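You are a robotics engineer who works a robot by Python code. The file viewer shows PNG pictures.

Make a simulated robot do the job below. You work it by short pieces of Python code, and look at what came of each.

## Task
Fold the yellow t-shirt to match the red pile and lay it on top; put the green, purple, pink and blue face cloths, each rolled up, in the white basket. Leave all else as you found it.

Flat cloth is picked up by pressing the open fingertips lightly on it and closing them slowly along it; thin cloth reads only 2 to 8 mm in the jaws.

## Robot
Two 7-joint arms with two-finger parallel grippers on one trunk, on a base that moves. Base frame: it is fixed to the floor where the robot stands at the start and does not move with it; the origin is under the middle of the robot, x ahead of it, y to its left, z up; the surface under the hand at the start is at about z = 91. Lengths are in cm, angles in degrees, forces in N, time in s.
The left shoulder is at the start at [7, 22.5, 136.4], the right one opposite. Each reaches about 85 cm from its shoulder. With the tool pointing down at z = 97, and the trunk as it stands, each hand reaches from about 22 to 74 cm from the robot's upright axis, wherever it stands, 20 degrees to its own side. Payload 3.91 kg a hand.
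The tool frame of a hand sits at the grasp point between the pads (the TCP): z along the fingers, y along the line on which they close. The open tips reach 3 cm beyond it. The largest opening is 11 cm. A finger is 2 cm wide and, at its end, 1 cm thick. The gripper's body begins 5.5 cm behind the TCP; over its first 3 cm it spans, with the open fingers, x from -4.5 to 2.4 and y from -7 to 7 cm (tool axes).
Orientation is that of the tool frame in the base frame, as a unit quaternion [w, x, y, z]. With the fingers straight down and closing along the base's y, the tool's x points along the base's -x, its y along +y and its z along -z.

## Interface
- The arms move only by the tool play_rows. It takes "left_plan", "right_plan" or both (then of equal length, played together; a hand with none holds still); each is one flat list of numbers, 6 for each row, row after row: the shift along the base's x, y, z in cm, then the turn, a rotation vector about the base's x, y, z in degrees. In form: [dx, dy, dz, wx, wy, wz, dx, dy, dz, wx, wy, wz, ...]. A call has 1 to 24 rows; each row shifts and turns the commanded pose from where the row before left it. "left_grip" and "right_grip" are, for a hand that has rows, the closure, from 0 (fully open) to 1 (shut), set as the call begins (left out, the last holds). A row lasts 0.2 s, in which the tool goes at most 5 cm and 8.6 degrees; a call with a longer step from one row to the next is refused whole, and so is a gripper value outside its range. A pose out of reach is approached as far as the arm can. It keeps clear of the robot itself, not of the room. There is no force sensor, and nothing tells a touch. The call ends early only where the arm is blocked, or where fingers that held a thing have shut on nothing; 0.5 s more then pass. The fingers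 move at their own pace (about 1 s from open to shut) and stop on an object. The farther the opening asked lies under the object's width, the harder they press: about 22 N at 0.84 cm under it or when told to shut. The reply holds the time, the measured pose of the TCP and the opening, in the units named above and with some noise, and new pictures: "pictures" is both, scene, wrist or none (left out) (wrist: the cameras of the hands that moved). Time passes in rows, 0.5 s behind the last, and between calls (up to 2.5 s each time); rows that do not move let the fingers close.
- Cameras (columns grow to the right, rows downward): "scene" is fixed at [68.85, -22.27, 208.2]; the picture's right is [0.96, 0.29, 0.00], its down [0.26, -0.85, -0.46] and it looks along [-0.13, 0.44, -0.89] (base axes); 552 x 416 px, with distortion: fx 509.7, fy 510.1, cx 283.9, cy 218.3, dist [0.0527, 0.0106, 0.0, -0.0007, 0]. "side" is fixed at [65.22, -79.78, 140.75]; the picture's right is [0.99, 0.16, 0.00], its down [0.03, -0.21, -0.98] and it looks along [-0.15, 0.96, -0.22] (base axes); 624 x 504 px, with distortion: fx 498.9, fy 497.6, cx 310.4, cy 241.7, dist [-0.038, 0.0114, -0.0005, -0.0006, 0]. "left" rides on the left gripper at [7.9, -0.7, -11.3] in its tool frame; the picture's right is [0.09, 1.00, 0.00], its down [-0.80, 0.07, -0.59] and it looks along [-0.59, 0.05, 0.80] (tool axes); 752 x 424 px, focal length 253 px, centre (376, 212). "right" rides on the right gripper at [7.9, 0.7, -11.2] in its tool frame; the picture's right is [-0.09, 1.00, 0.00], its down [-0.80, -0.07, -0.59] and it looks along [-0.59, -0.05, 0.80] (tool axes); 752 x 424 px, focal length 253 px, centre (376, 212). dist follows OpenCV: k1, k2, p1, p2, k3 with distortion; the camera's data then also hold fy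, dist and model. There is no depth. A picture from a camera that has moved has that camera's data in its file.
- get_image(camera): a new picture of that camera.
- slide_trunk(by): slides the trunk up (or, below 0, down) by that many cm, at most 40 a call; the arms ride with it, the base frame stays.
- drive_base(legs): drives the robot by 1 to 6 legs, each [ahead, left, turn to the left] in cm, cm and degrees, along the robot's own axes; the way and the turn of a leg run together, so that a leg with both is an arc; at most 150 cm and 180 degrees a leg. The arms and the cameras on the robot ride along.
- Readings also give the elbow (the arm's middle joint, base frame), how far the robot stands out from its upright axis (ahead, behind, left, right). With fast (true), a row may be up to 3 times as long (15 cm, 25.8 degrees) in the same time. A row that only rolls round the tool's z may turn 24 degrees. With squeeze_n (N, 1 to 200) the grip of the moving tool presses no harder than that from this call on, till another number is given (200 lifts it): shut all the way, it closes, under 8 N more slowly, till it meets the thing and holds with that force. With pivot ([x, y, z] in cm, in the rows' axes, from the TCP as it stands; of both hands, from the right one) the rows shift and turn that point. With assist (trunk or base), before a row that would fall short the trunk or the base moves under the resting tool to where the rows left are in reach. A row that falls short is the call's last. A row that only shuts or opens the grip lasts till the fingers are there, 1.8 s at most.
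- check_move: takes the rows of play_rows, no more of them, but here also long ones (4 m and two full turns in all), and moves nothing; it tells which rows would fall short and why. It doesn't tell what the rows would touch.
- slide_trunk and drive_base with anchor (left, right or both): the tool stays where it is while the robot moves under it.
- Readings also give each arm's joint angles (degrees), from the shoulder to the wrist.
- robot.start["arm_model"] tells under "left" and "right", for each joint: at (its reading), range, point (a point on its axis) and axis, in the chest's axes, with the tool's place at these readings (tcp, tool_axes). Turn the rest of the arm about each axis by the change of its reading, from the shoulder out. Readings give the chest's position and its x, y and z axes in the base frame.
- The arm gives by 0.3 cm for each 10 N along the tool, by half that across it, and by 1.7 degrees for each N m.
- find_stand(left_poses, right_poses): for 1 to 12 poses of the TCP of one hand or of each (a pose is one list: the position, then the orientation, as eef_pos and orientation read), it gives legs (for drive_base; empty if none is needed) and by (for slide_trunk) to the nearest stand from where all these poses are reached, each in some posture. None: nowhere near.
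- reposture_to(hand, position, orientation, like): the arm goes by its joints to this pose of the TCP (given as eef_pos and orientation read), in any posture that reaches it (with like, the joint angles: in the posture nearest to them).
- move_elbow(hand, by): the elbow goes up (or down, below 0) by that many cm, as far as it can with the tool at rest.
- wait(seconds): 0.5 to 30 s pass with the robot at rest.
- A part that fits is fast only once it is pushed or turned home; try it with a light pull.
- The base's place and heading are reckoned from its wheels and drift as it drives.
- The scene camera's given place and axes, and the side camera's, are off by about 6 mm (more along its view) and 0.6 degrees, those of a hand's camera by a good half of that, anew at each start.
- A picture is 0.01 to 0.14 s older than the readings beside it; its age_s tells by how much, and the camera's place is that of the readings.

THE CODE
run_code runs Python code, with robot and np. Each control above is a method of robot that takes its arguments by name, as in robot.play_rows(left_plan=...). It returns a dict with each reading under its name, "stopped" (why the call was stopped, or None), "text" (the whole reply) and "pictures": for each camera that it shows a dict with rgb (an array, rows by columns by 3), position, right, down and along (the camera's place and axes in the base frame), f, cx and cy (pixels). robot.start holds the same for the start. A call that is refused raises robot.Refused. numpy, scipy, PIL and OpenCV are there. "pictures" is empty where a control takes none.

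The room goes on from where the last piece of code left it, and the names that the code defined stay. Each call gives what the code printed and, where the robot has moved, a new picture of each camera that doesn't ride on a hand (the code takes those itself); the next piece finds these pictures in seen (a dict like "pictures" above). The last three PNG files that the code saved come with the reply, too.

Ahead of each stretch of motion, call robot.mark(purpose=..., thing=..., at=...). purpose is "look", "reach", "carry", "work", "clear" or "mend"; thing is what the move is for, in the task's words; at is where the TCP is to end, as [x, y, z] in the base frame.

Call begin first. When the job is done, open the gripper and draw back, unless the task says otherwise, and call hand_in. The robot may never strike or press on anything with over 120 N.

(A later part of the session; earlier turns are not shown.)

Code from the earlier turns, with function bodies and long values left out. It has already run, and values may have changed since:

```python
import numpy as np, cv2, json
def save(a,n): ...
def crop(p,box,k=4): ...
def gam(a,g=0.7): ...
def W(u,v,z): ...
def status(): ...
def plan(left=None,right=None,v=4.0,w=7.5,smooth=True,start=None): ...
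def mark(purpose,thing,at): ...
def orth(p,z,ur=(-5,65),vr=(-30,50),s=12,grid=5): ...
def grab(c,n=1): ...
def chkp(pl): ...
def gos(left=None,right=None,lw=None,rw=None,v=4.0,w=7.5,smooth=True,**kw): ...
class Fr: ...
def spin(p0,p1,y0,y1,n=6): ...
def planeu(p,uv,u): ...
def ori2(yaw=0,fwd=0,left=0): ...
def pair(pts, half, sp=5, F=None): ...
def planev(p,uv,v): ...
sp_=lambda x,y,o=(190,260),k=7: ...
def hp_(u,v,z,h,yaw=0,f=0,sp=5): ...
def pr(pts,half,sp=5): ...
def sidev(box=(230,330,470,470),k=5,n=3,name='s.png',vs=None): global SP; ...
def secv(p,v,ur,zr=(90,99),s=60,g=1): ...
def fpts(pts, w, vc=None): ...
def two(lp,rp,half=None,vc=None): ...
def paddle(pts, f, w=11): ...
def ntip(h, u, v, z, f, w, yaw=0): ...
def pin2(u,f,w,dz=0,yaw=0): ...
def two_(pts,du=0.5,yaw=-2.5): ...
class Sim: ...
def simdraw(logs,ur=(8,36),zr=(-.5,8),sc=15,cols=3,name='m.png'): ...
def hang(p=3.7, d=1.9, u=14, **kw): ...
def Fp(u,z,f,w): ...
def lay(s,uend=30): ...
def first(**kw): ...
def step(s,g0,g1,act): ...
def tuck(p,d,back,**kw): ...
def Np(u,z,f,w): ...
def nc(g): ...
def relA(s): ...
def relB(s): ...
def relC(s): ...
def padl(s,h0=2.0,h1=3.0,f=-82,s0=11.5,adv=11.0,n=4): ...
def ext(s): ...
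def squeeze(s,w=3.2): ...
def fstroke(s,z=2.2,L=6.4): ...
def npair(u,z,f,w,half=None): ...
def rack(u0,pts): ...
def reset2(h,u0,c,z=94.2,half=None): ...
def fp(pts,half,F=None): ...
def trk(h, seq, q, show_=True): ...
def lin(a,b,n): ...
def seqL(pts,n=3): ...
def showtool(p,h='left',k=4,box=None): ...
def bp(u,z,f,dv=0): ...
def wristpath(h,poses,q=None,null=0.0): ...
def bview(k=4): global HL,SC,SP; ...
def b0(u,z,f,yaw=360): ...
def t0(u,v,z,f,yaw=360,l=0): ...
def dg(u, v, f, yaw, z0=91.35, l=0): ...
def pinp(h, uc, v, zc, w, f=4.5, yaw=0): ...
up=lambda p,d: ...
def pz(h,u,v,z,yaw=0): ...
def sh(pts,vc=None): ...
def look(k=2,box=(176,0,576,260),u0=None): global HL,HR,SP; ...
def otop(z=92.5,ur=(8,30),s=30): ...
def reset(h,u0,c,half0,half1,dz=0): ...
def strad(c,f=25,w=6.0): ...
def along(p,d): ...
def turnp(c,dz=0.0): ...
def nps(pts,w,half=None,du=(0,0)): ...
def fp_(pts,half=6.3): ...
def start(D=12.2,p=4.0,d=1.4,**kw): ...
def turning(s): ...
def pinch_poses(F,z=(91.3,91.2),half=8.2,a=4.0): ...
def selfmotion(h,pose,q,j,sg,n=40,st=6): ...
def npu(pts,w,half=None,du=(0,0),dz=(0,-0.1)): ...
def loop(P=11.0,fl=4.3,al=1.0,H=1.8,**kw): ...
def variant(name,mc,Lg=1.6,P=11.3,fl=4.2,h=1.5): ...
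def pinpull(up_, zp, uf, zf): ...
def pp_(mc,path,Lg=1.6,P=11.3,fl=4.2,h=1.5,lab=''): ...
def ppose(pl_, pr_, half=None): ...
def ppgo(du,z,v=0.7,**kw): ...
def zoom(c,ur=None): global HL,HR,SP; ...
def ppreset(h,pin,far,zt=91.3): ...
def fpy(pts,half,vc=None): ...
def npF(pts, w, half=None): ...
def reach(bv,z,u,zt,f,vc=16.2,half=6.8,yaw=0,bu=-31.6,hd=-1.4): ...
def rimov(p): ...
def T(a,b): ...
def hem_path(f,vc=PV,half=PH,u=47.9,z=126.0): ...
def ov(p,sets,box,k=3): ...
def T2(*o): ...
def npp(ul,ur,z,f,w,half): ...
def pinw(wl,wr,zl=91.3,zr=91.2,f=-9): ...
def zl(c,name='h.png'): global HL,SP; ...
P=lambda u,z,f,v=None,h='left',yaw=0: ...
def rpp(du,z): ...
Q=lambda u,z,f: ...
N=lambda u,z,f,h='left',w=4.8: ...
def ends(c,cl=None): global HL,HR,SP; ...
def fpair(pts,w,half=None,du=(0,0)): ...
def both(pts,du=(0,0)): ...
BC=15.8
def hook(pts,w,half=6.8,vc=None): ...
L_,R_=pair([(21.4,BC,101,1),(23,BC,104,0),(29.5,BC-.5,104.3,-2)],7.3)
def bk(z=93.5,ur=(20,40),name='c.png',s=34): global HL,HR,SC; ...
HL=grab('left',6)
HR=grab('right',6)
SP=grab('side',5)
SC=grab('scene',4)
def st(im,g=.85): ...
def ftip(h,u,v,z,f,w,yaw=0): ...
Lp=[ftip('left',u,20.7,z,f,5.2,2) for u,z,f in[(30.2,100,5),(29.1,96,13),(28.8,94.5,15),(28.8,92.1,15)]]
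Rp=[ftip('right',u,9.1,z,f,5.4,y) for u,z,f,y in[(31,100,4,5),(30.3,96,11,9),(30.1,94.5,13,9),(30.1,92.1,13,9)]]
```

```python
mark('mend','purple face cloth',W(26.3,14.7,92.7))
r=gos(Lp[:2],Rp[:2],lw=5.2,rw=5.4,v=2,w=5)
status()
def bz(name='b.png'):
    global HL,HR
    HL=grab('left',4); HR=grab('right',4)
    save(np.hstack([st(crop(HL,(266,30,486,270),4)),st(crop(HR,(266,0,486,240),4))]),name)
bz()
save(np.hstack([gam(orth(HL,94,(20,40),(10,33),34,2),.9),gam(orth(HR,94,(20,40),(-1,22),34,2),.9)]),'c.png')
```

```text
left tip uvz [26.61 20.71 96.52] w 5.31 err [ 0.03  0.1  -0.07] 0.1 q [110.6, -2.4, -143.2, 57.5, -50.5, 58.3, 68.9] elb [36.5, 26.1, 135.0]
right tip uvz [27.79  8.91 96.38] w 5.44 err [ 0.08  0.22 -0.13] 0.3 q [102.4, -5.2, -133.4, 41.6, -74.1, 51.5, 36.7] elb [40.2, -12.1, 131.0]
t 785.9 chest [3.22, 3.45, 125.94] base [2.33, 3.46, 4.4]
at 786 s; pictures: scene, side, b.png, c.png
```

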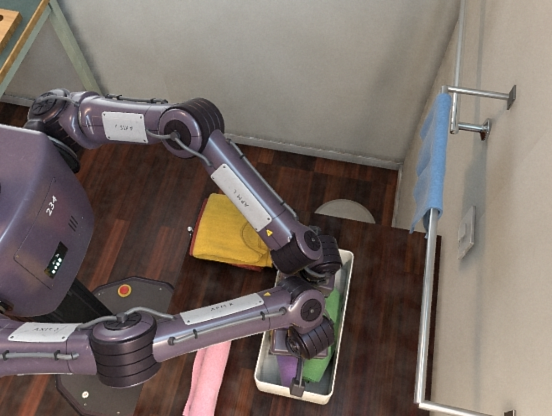

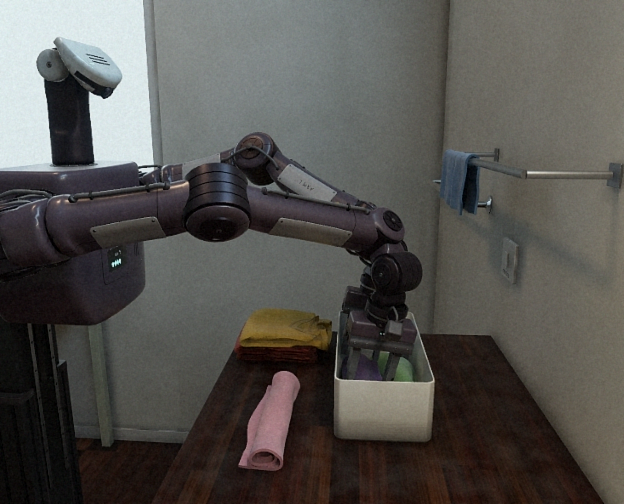

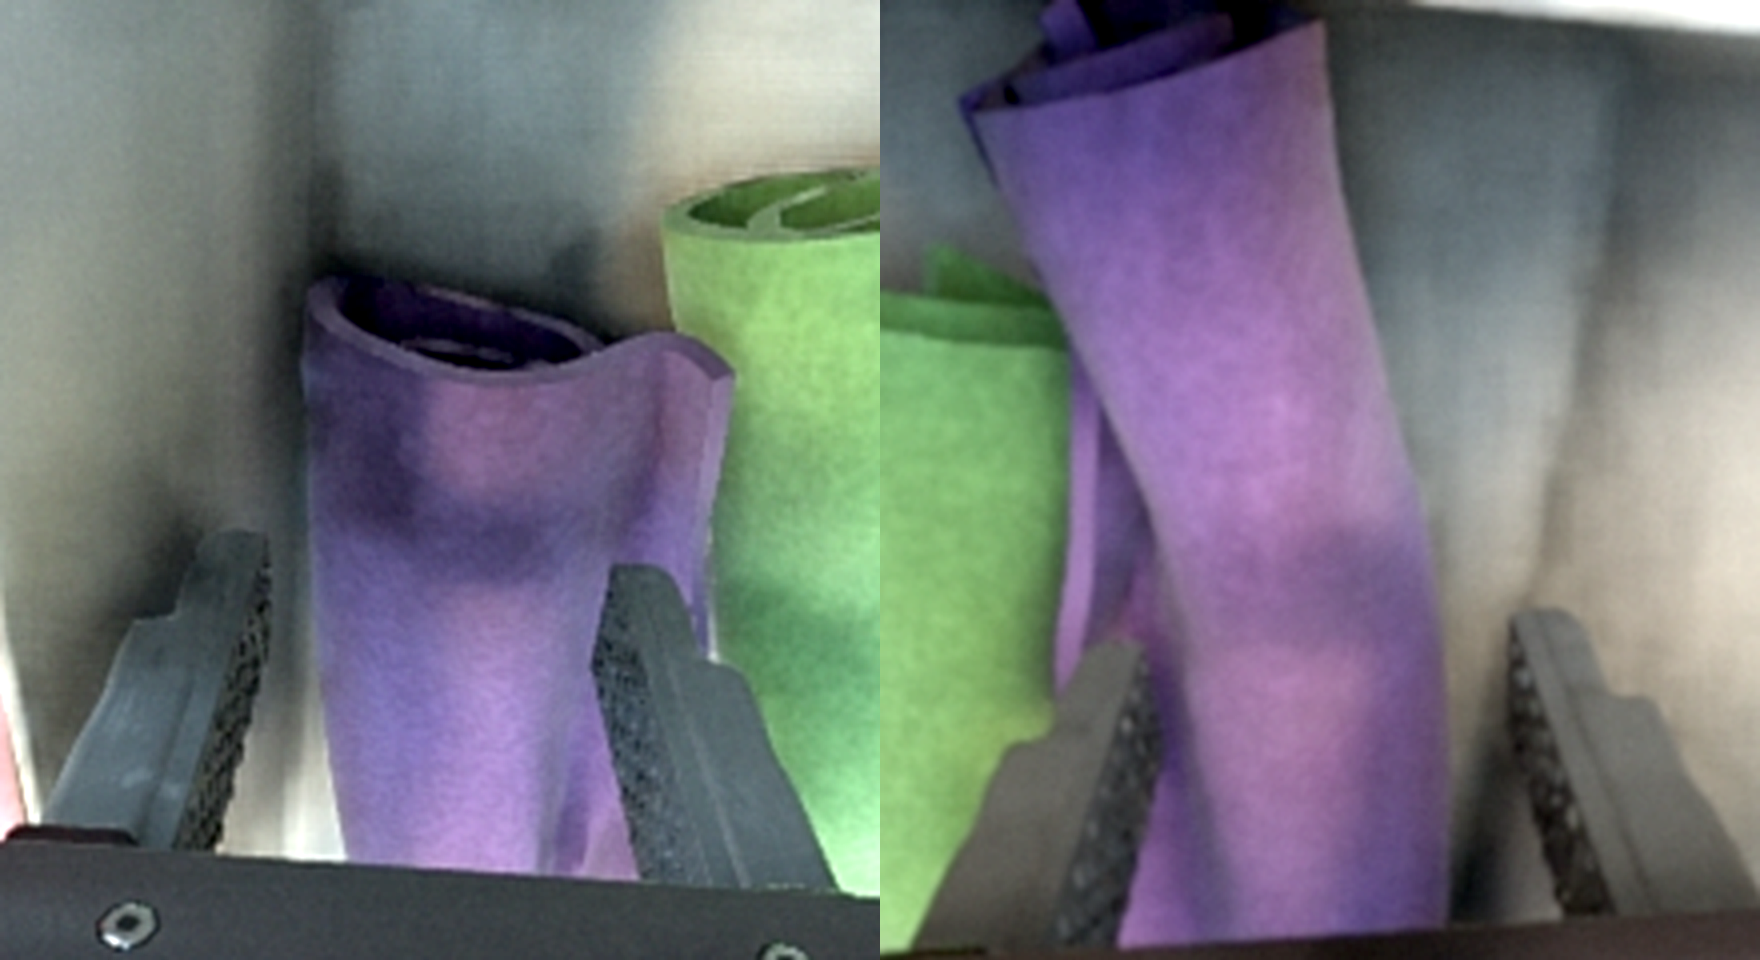

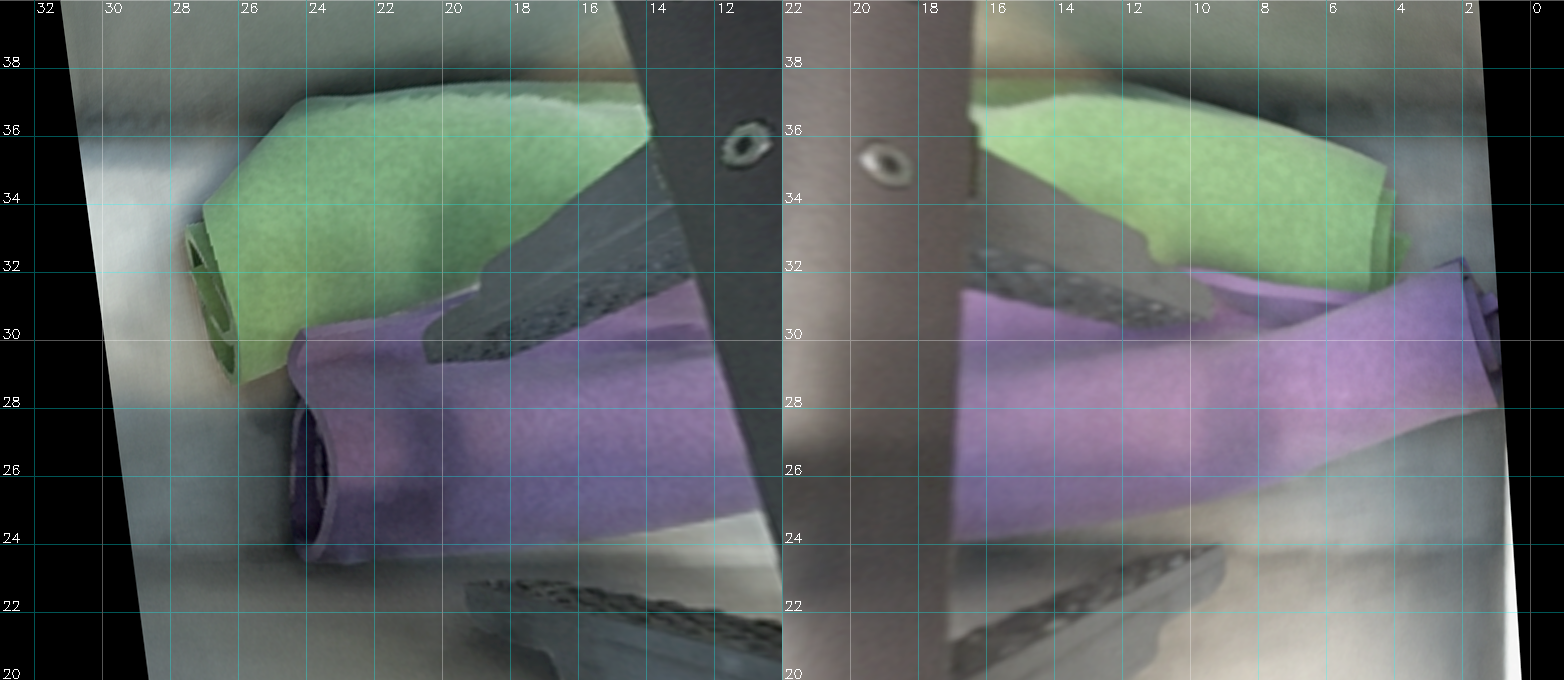

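```python
r=gos(Lp[2:],Rp[2:],v=1,w=5)
status(); bz()
```

```text
left tip uvz [26.35 20.77 92.86] w 5.2 err [0.05 0.17 0.09] 0.2 q [104.1, -4.0, -143.1, 51.3, -53.3, 58.4, 64.9] elb [37.3, 25.4, 131.6]
right tip uvz [27.48  8.86 92.65] w 5.44 err [-0.05  0.17 -0.06] 0.3 q [101.8, -7.1, -144.4, 44.9, -58.5, 58.6, 48.7] elb [40.1, -11.4, 130.4]
t 788.2 chest [3.18, 3.47, 125.89] base [2.33, 3.46, 4.4]
at 788 s; pictures: scene, side, b.png
```

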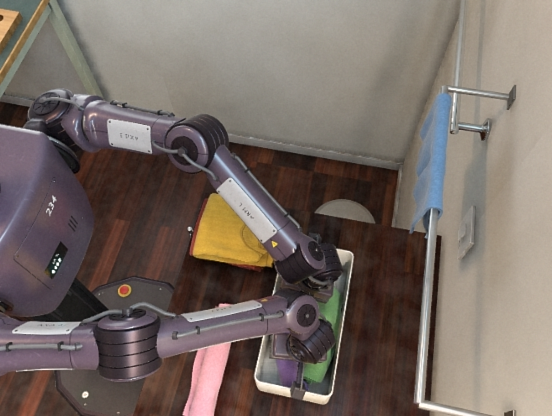

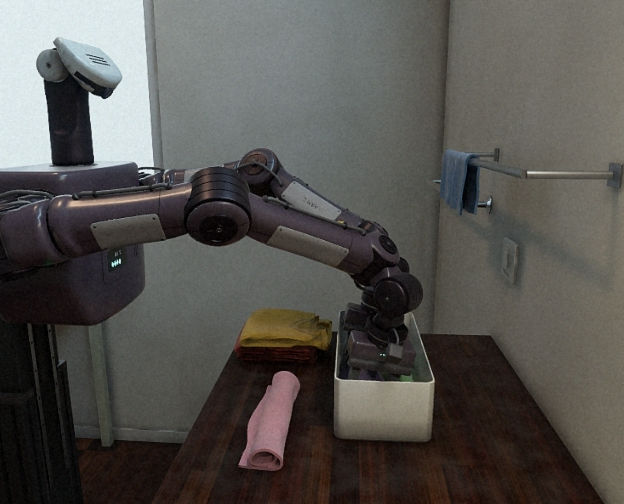

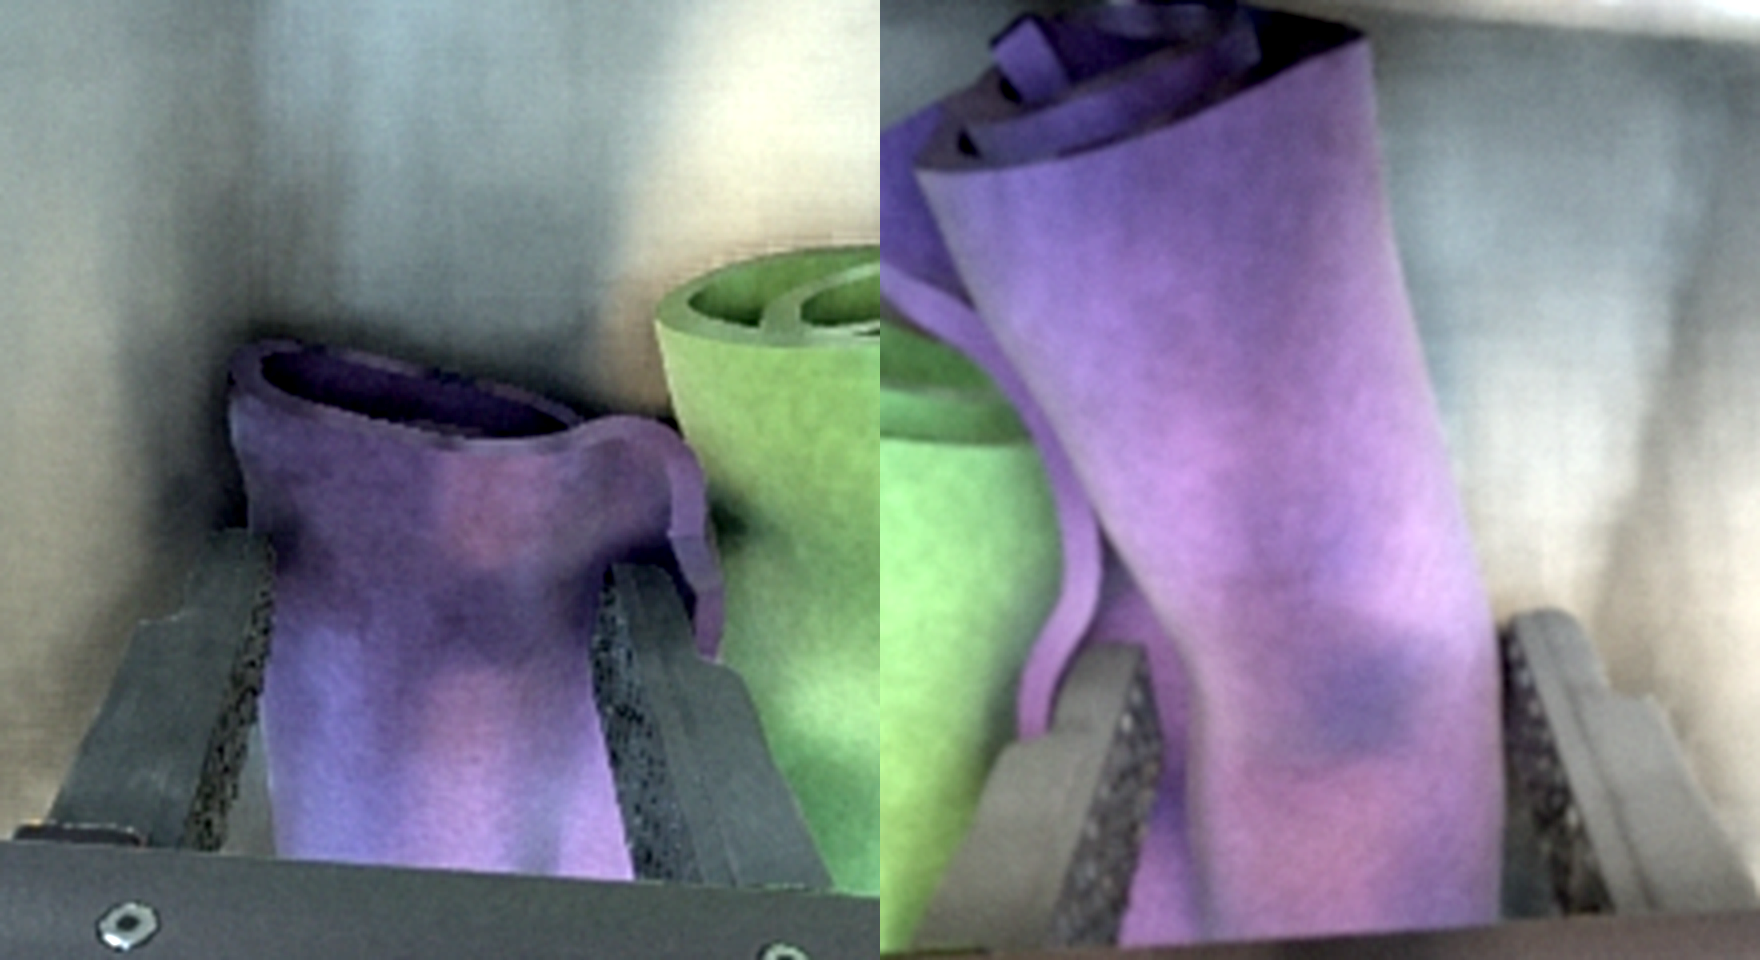

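```python
def pp2(l,r_):
    return [hp_(u,v,z,'left',y,f) for u,v,z,f,y in l],[hp_(u,v,z,'right',y,f) for u,v,z,f,y in r_]
L_,R_=pp2([(26.2,20.6,92.5,15,2)],[(27.4,8.7,92.35,13,9)])
r=gos(L_,R_,lw=2.0,rw=2.0,v=.15)
status(); bz('a.png')
mark('mend','purple face cloth',W(25.2,15,97.3))
L_,R_=pp2([(26.0,20.7,94.5,14,1),(25.2,20.9,97.5,13,0)],[(26.8,8.8,94.5,13,6),(25.2,9.0,97.5,13,0)])
r=gos(L_,R_,v=1,w=5)
status(); bz()
```

```text
left tip uvz [26.36 20.68 92.73] w 2.18 err [0.13 0.1  0.23] 0.5 q [103.9, -3.7, -142.5, 51.4, -53.4, 57.6, 65.2] elb [37.3, 25.5, 131.6]
right tip uvz [27.34  8.91 92.41] w 2.03 err [-0.09  0.2   0.06] 0.4 q [101.5, -7.1, -144.2, 45.0, -58.4, 58.3, 48.7] elb [40.1, -11.4, 130.2]
t 791.0 chest [3.13, 3.47, 125.89] base [2.34, 3.46, 4.4]
left tip uvz [25.28 21.03 97.57] w 2.07 err [0.07 0.13 0.07] 0.2 q [108.9, 0.9, -133.1, 57.5, -65.5, 51.5, 57.1] elb [36.6, 27.59, 134.4]
right tip uvz [25.17  9.15 97.4 ] w 2.0 err [-0.05  0.15 -0.1 ] 0.4 q [107.8, 1.6, -130.9, 56.9, -68.0, 49.5, 54.8] elb [40.1, -15.6, 133.9]
t 793.2 chest [3.2, 3.46, 125.97] base [2.34, 3.46, 4.4]
at 793 s; pictures: scene, side, a.png, b.png
```

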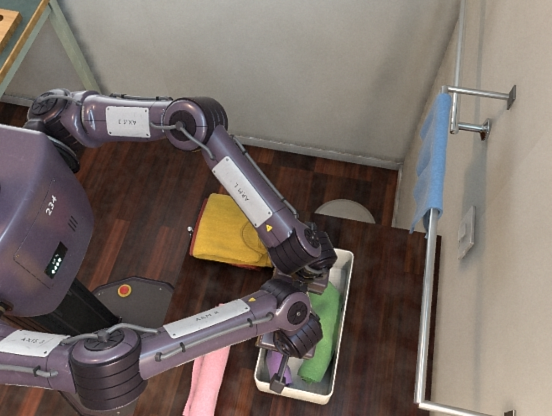

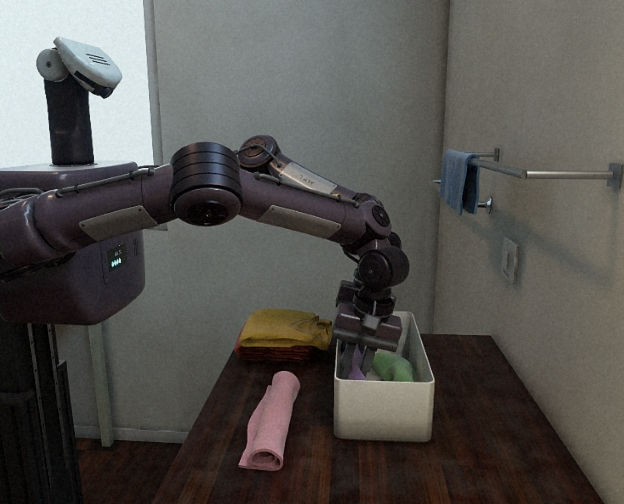

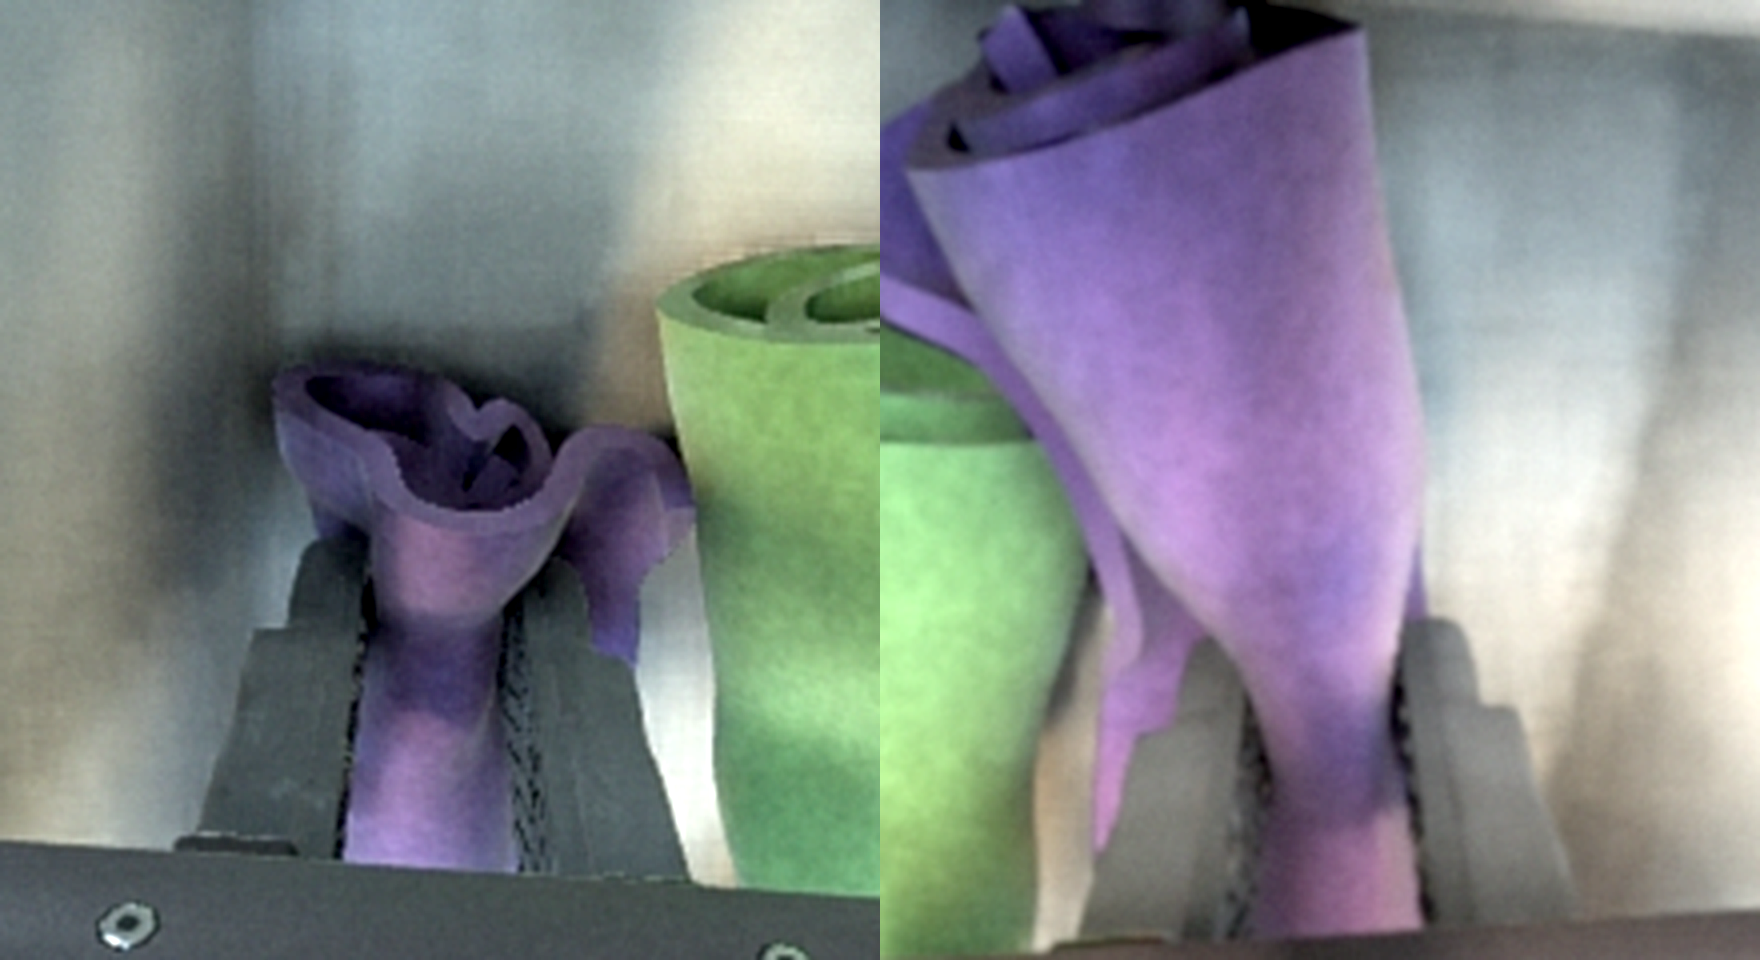

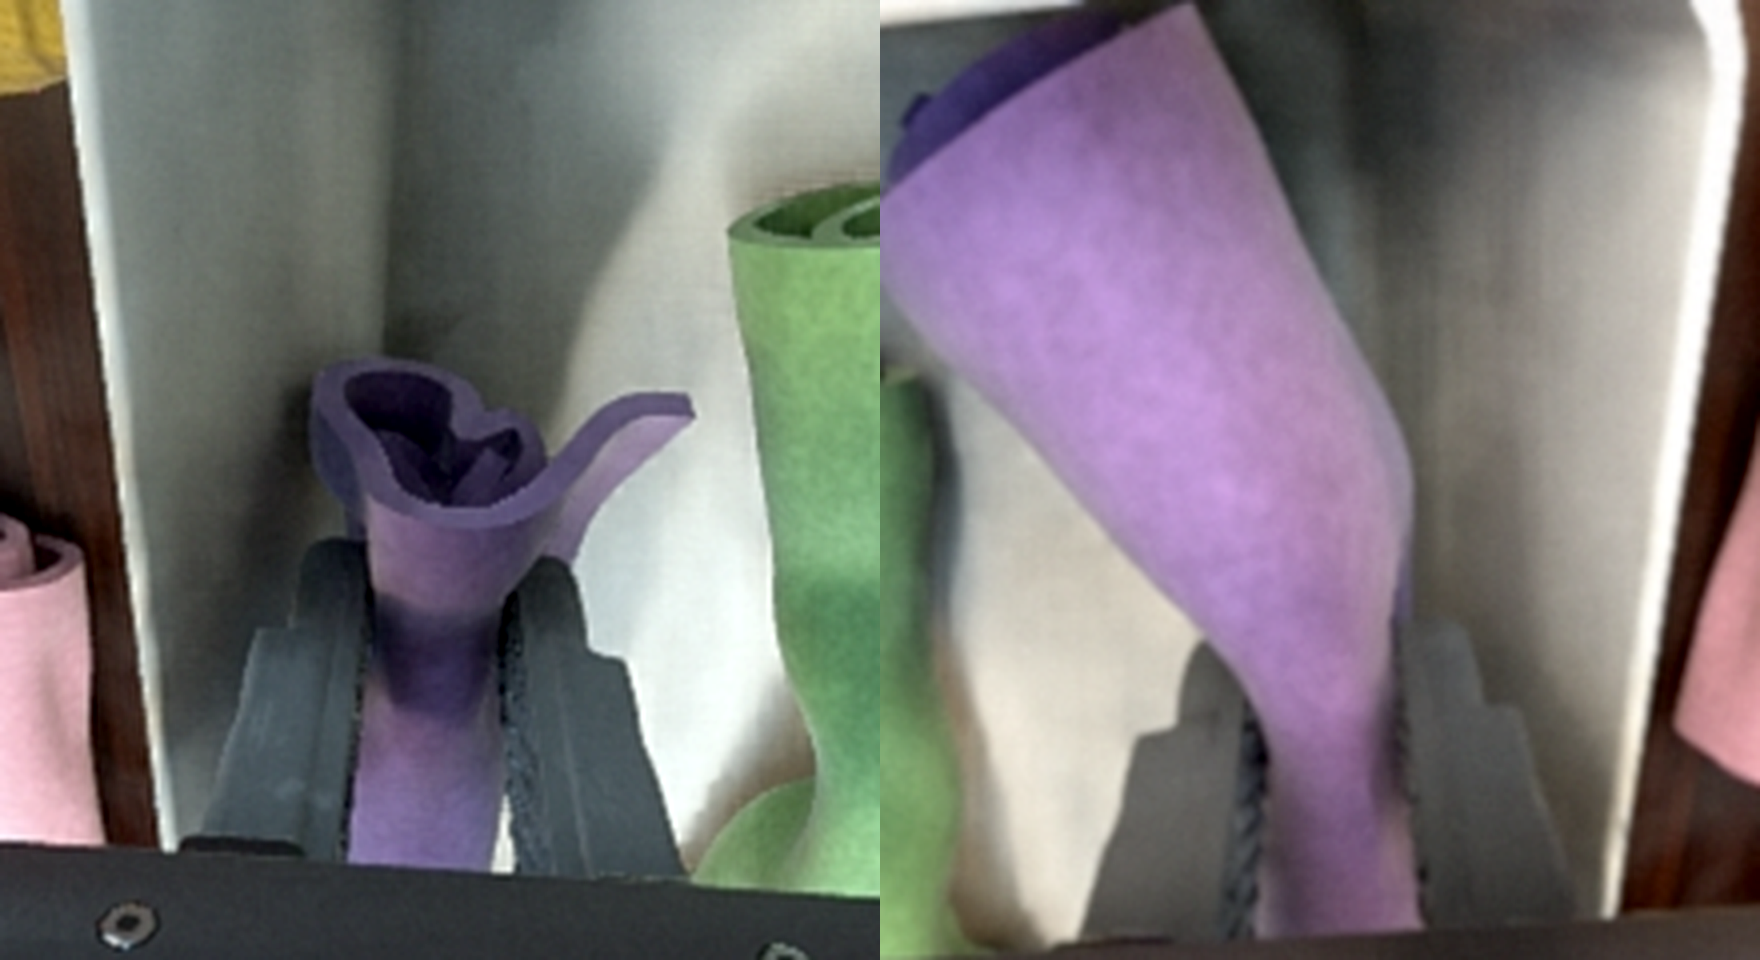

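```python
L_,R_=pp2([(25.4,24.0,99,12,0)],[(25.4,12.1,99,12,0)])
r=gos(L_,R_,v=1.2,w=5)
status(); bz()
SP=grab('side',4); SC=grab('scene',3)
save(np.hstack([st(crop(SP,(325,320,435,410),9),.7),st(crop(SC,(250,270,360,405),6),.7)]),'a.png')
```

```text
left tip uvz [25.38 24.19 99.06] w 2.05 err [-0.04  0.19  0.06] 0.0 q [113.2, 5.5, -135.6, 63.5, -62.6, 51.8, 57.8] elb [35.7, 30.0, 136.5]
right tip uvz [25.44 12.37 98.95] w 2.0 err [ 0.03  0.29 -0.05] 0.4 q [108.4, -3.9, -131.2, 52.3, -69.4, 52.5, 55.6] elb [39.6, -12.8, 134.2]
t 794.6 chest [3.2, 3.49, 125.97] base [2.34, 3.46, 4.4]
at 795 s; pictures: scene, side, b.png, a.png
```

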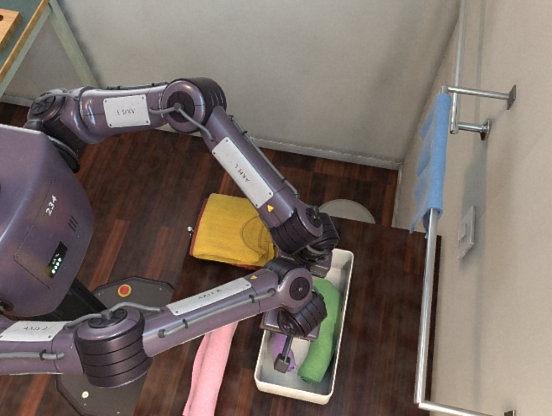

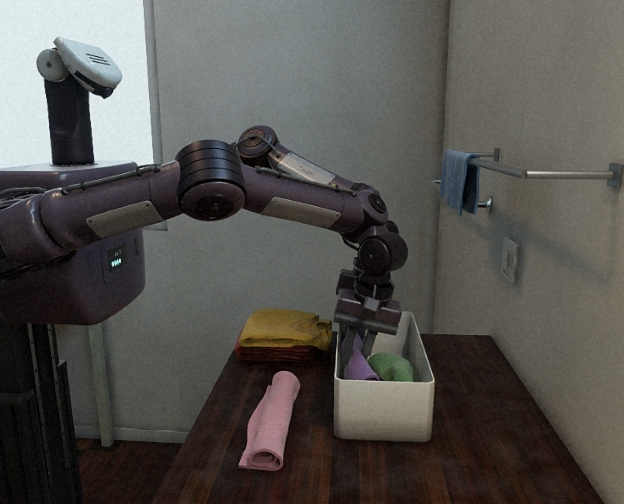

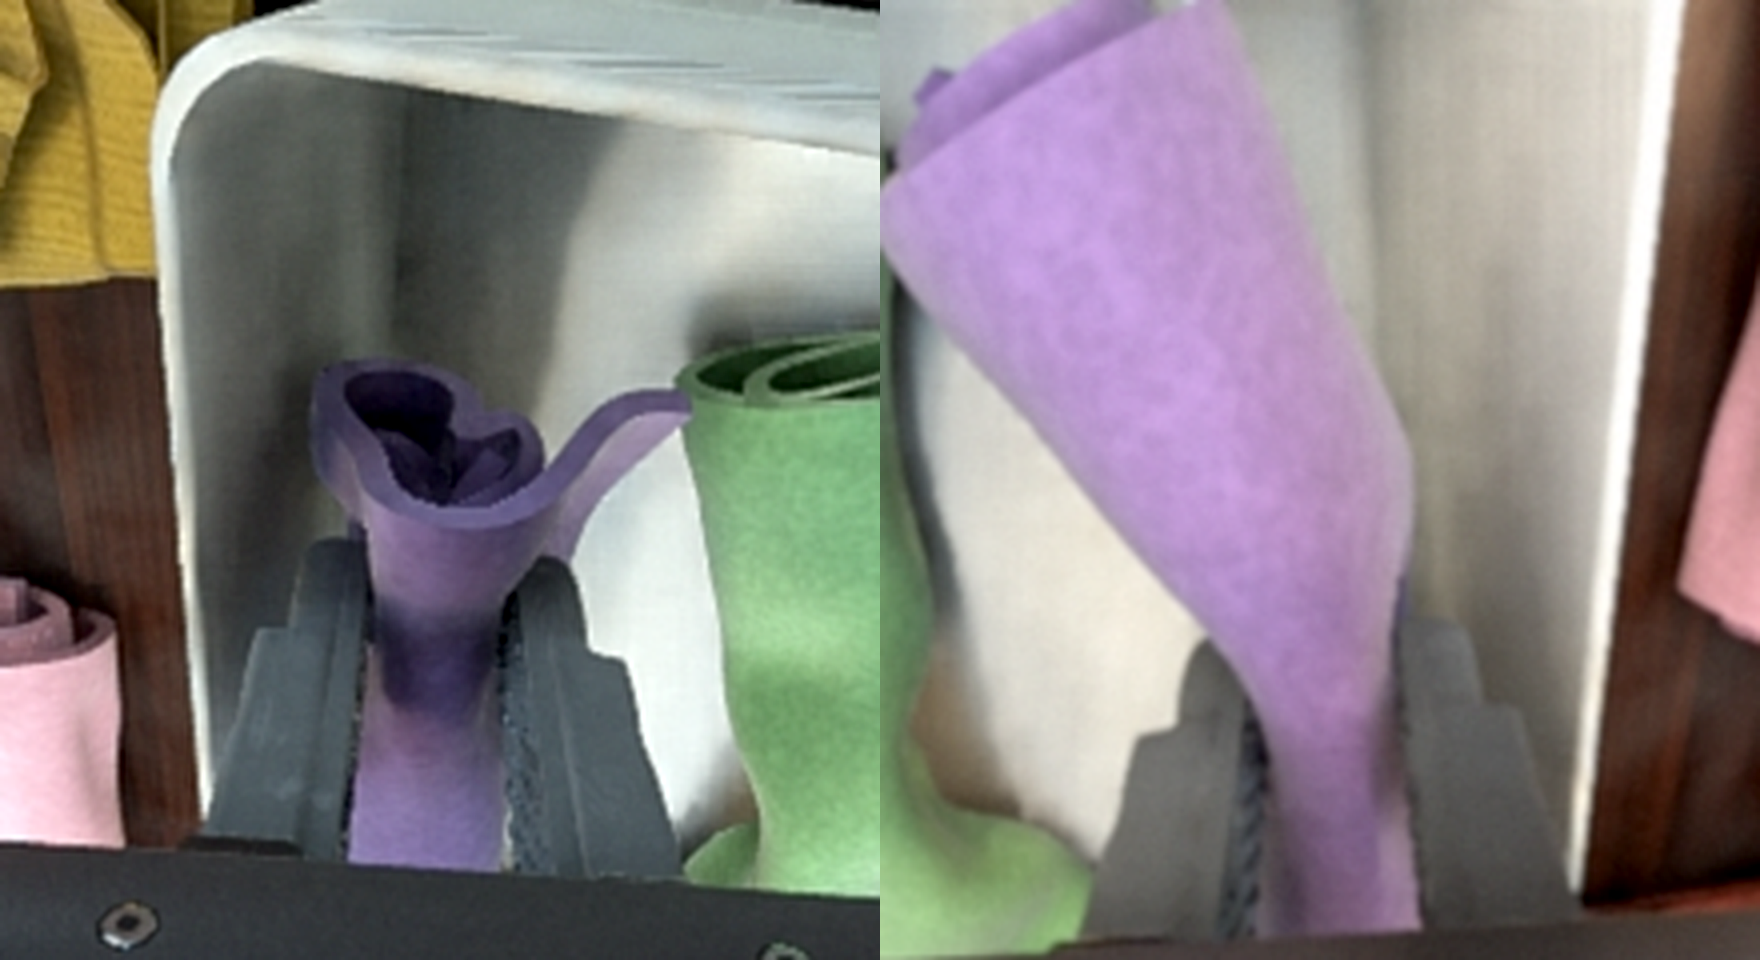

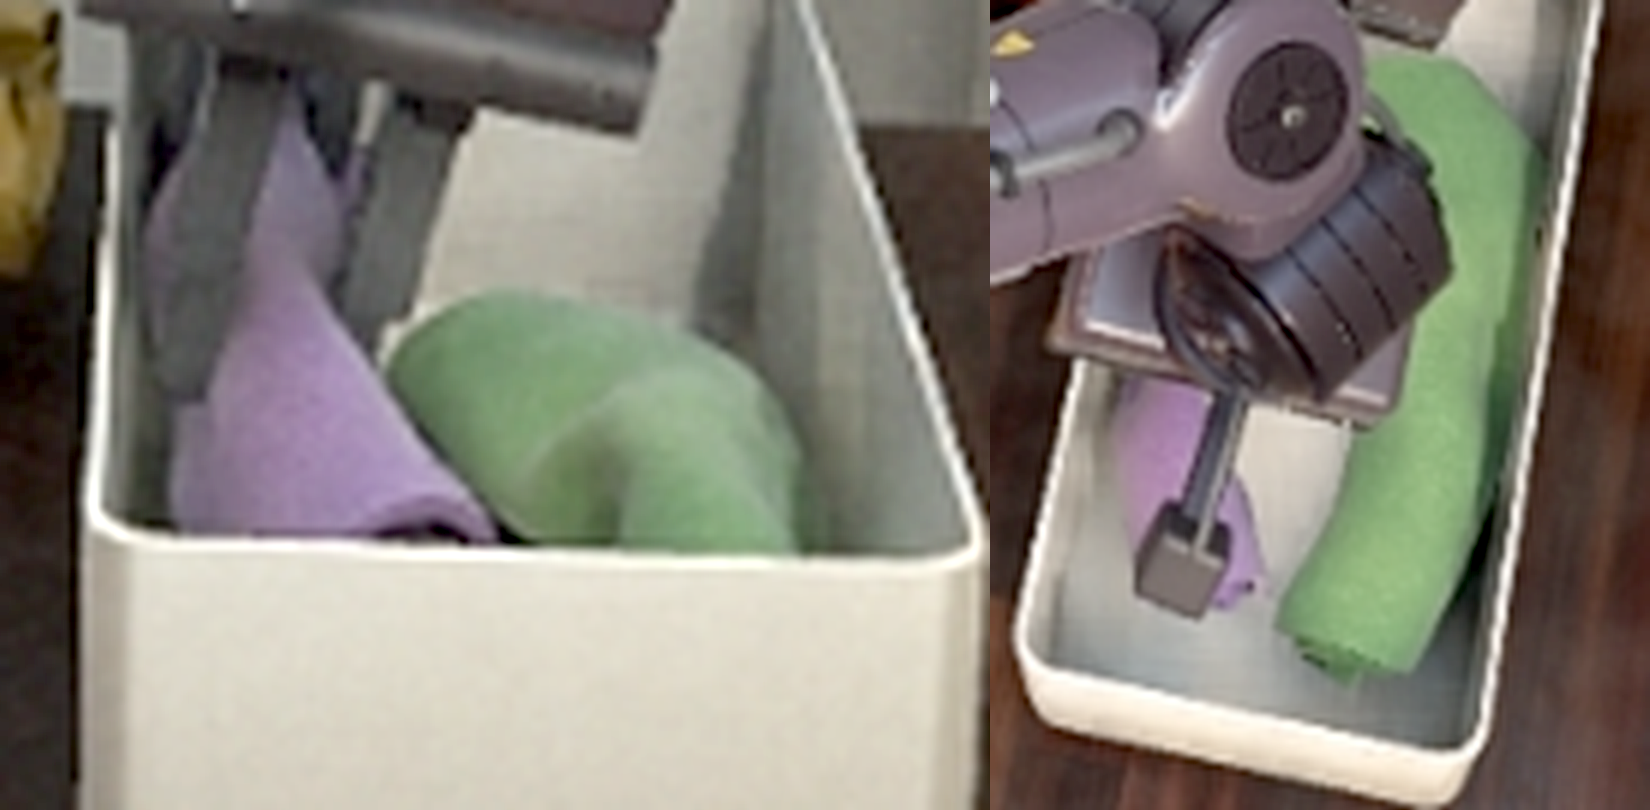

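```python
def pp3(pts,vl_=23.8,vr_=11.9,dr=0,yr=0): return pp2([(u,vl_,z,f,0) for u,z,f in pts],[(u+dr,vr_,z-.1,f,yr) for u,z,f in pts])
mark('mend','purple face cloth',W(30.3,17.8,92.8))
L_,R_=pp3([(24.9,96.3,13),(24.9,94.4,13),(26.5,93.7,12)])
r=gos(L_,R_,v=1,w=5)
status(); bz()
```

```text
left tip uvz [26.54 23.99 93.79] w 2.05 err [0.02 0.19 0.1 ] 0.2 q [103.6, 3.6, -132.7, 54.3, -65.4, 46.9, 52.5] elb [37.2, 29.0, 131.8]
right tip uvz [26.59 12.2  93.56] w 2.0 err [ 0.06  0.3  -0.04] 0.2 q [101.1, -6.0, -133.8, 45.9, -65.4, 50.8, 55.3] elb [40.2, -11.7, 130.4]
t 797.0 chest [3.21, 3.47, 126.01] base [2.33, 3.46, 4.4]
at 797 s; pictures: scene, side, b.png
```

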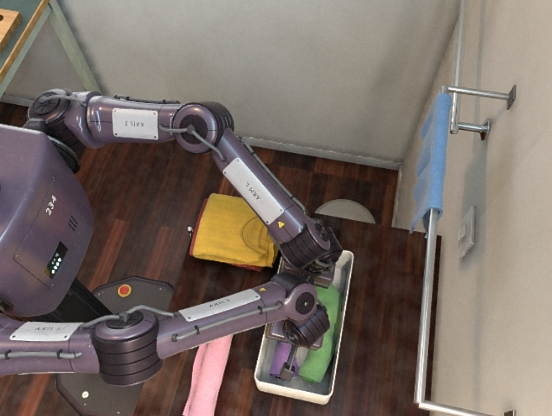

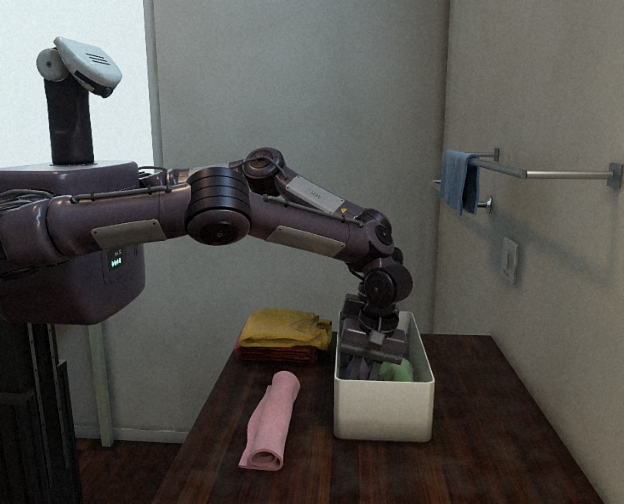

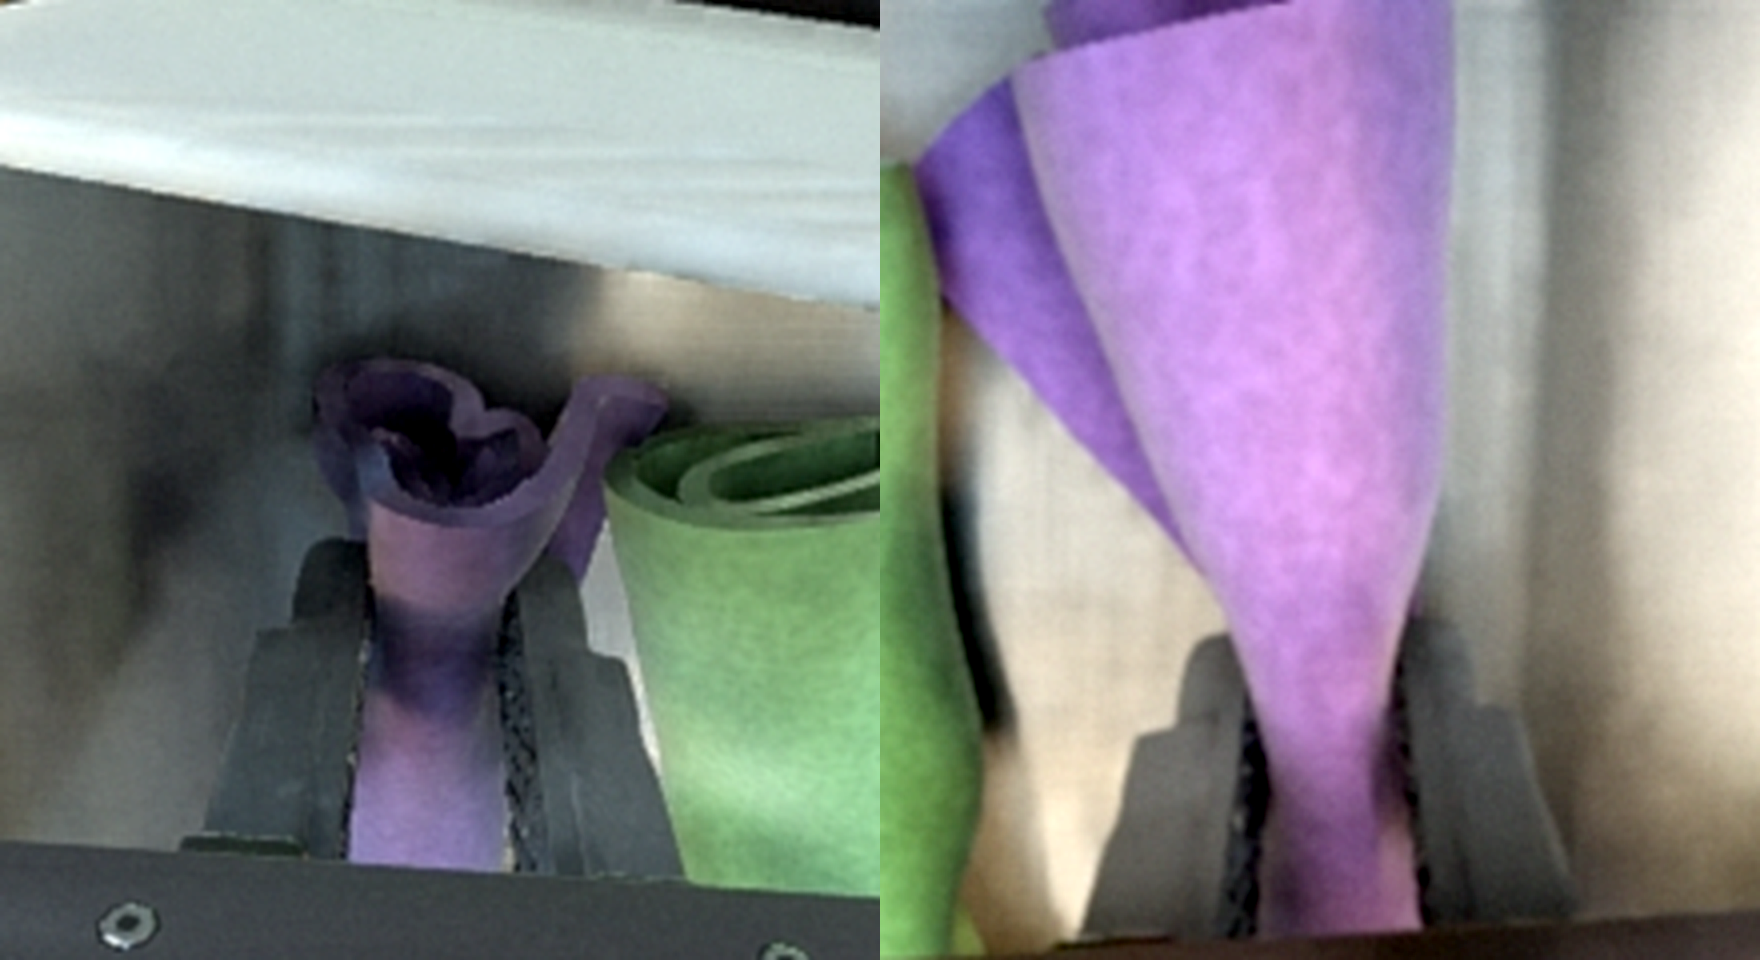

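```python
HR=grab('right',4); HL=grab('left',4)
save(np.hstack([gam(orth(HR,93.7,(20,40),(-1,16),36,2),.9),gam(orth(HR,91.8,(20,40),(-1,16),36,2),.9),gam(orth(HL,93.5,(20,40),(17,32),36,2),.9)]),'c.png')
```

```text
at 797 s; pictures: c.png
```

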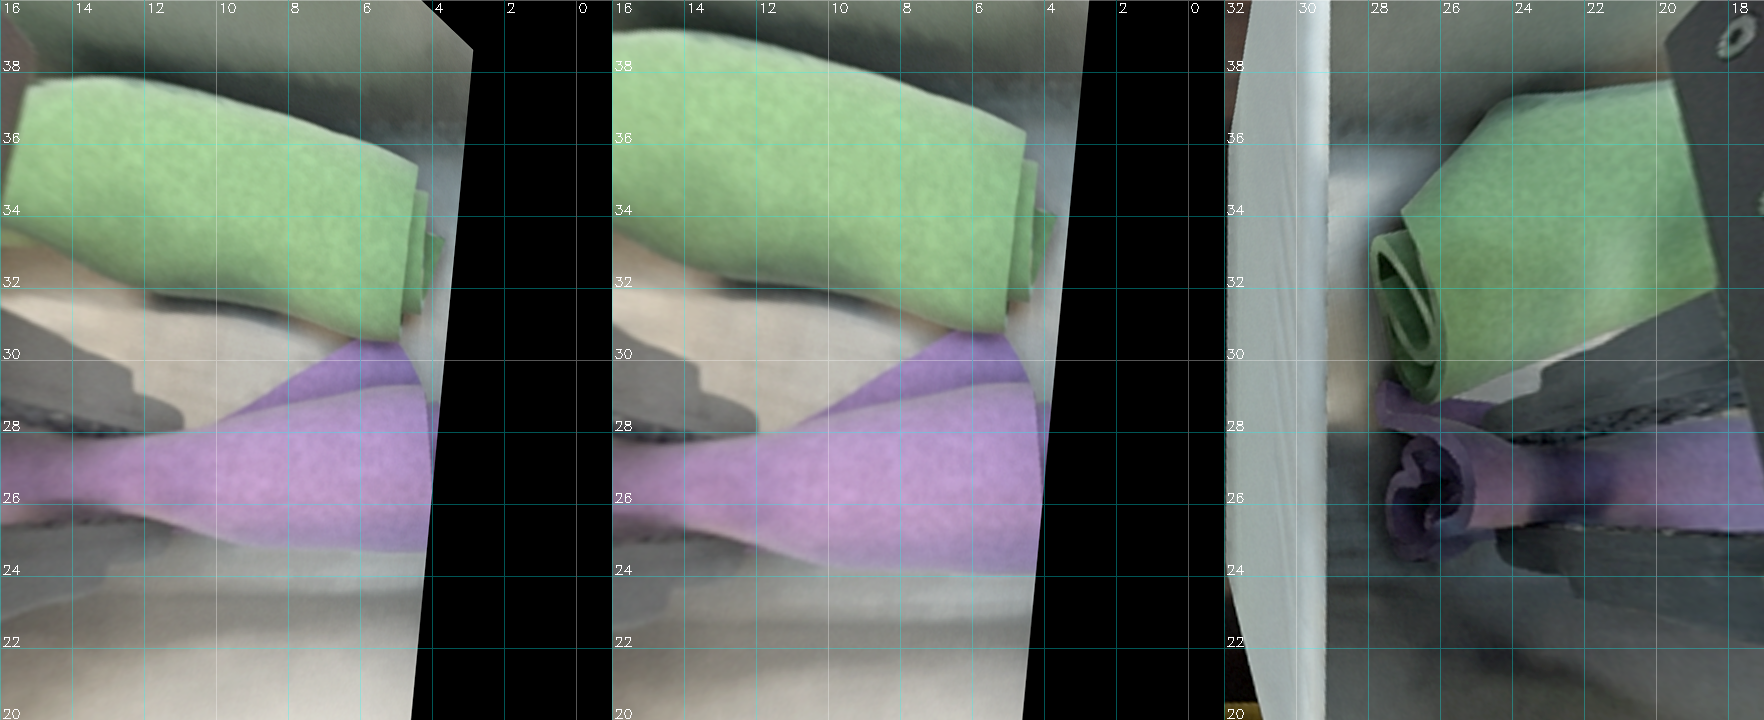

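```python
mark('mend','purple face cloth',W(26.9,6.2,92.4))
r=gos(None,[hp_(26.7,11.9,93.6,'right',0,12)],rw=5.5,v=.3)
r=gos(None,[hp_(26.9,9,94.0,'right',0,12),hp_(27.0,6.4,93.9,'right',0,12),ftip('right',29.55,6.1,92.15,13,5.5)],v=1.2)
status(); bz('a.png')
```

```text
left tip uvz [26.53 23.99 93.78] w 2.05 err [0.01 0.19 0.09] 0.2 q [103.6, 3.6, -132.7, 54.4, -65.4, 46.8, 52.5] elb [37.2, 29.1, 131.8]
right tip uvz [26.83  6.28 92.65] w 5.51 err [-0.07  0.18 -0.11] 0.3 q [101.4, 1.2, -134.7, 49.9, -65.4, 49.3, 50.8] elb [40.8, -15.5, 130.6]
t 800.2 chest [3.21, 3.48, 126.01] base [2.34, 3.46, 4.4]
at 800 s; pictures: scene, side, a.png
```

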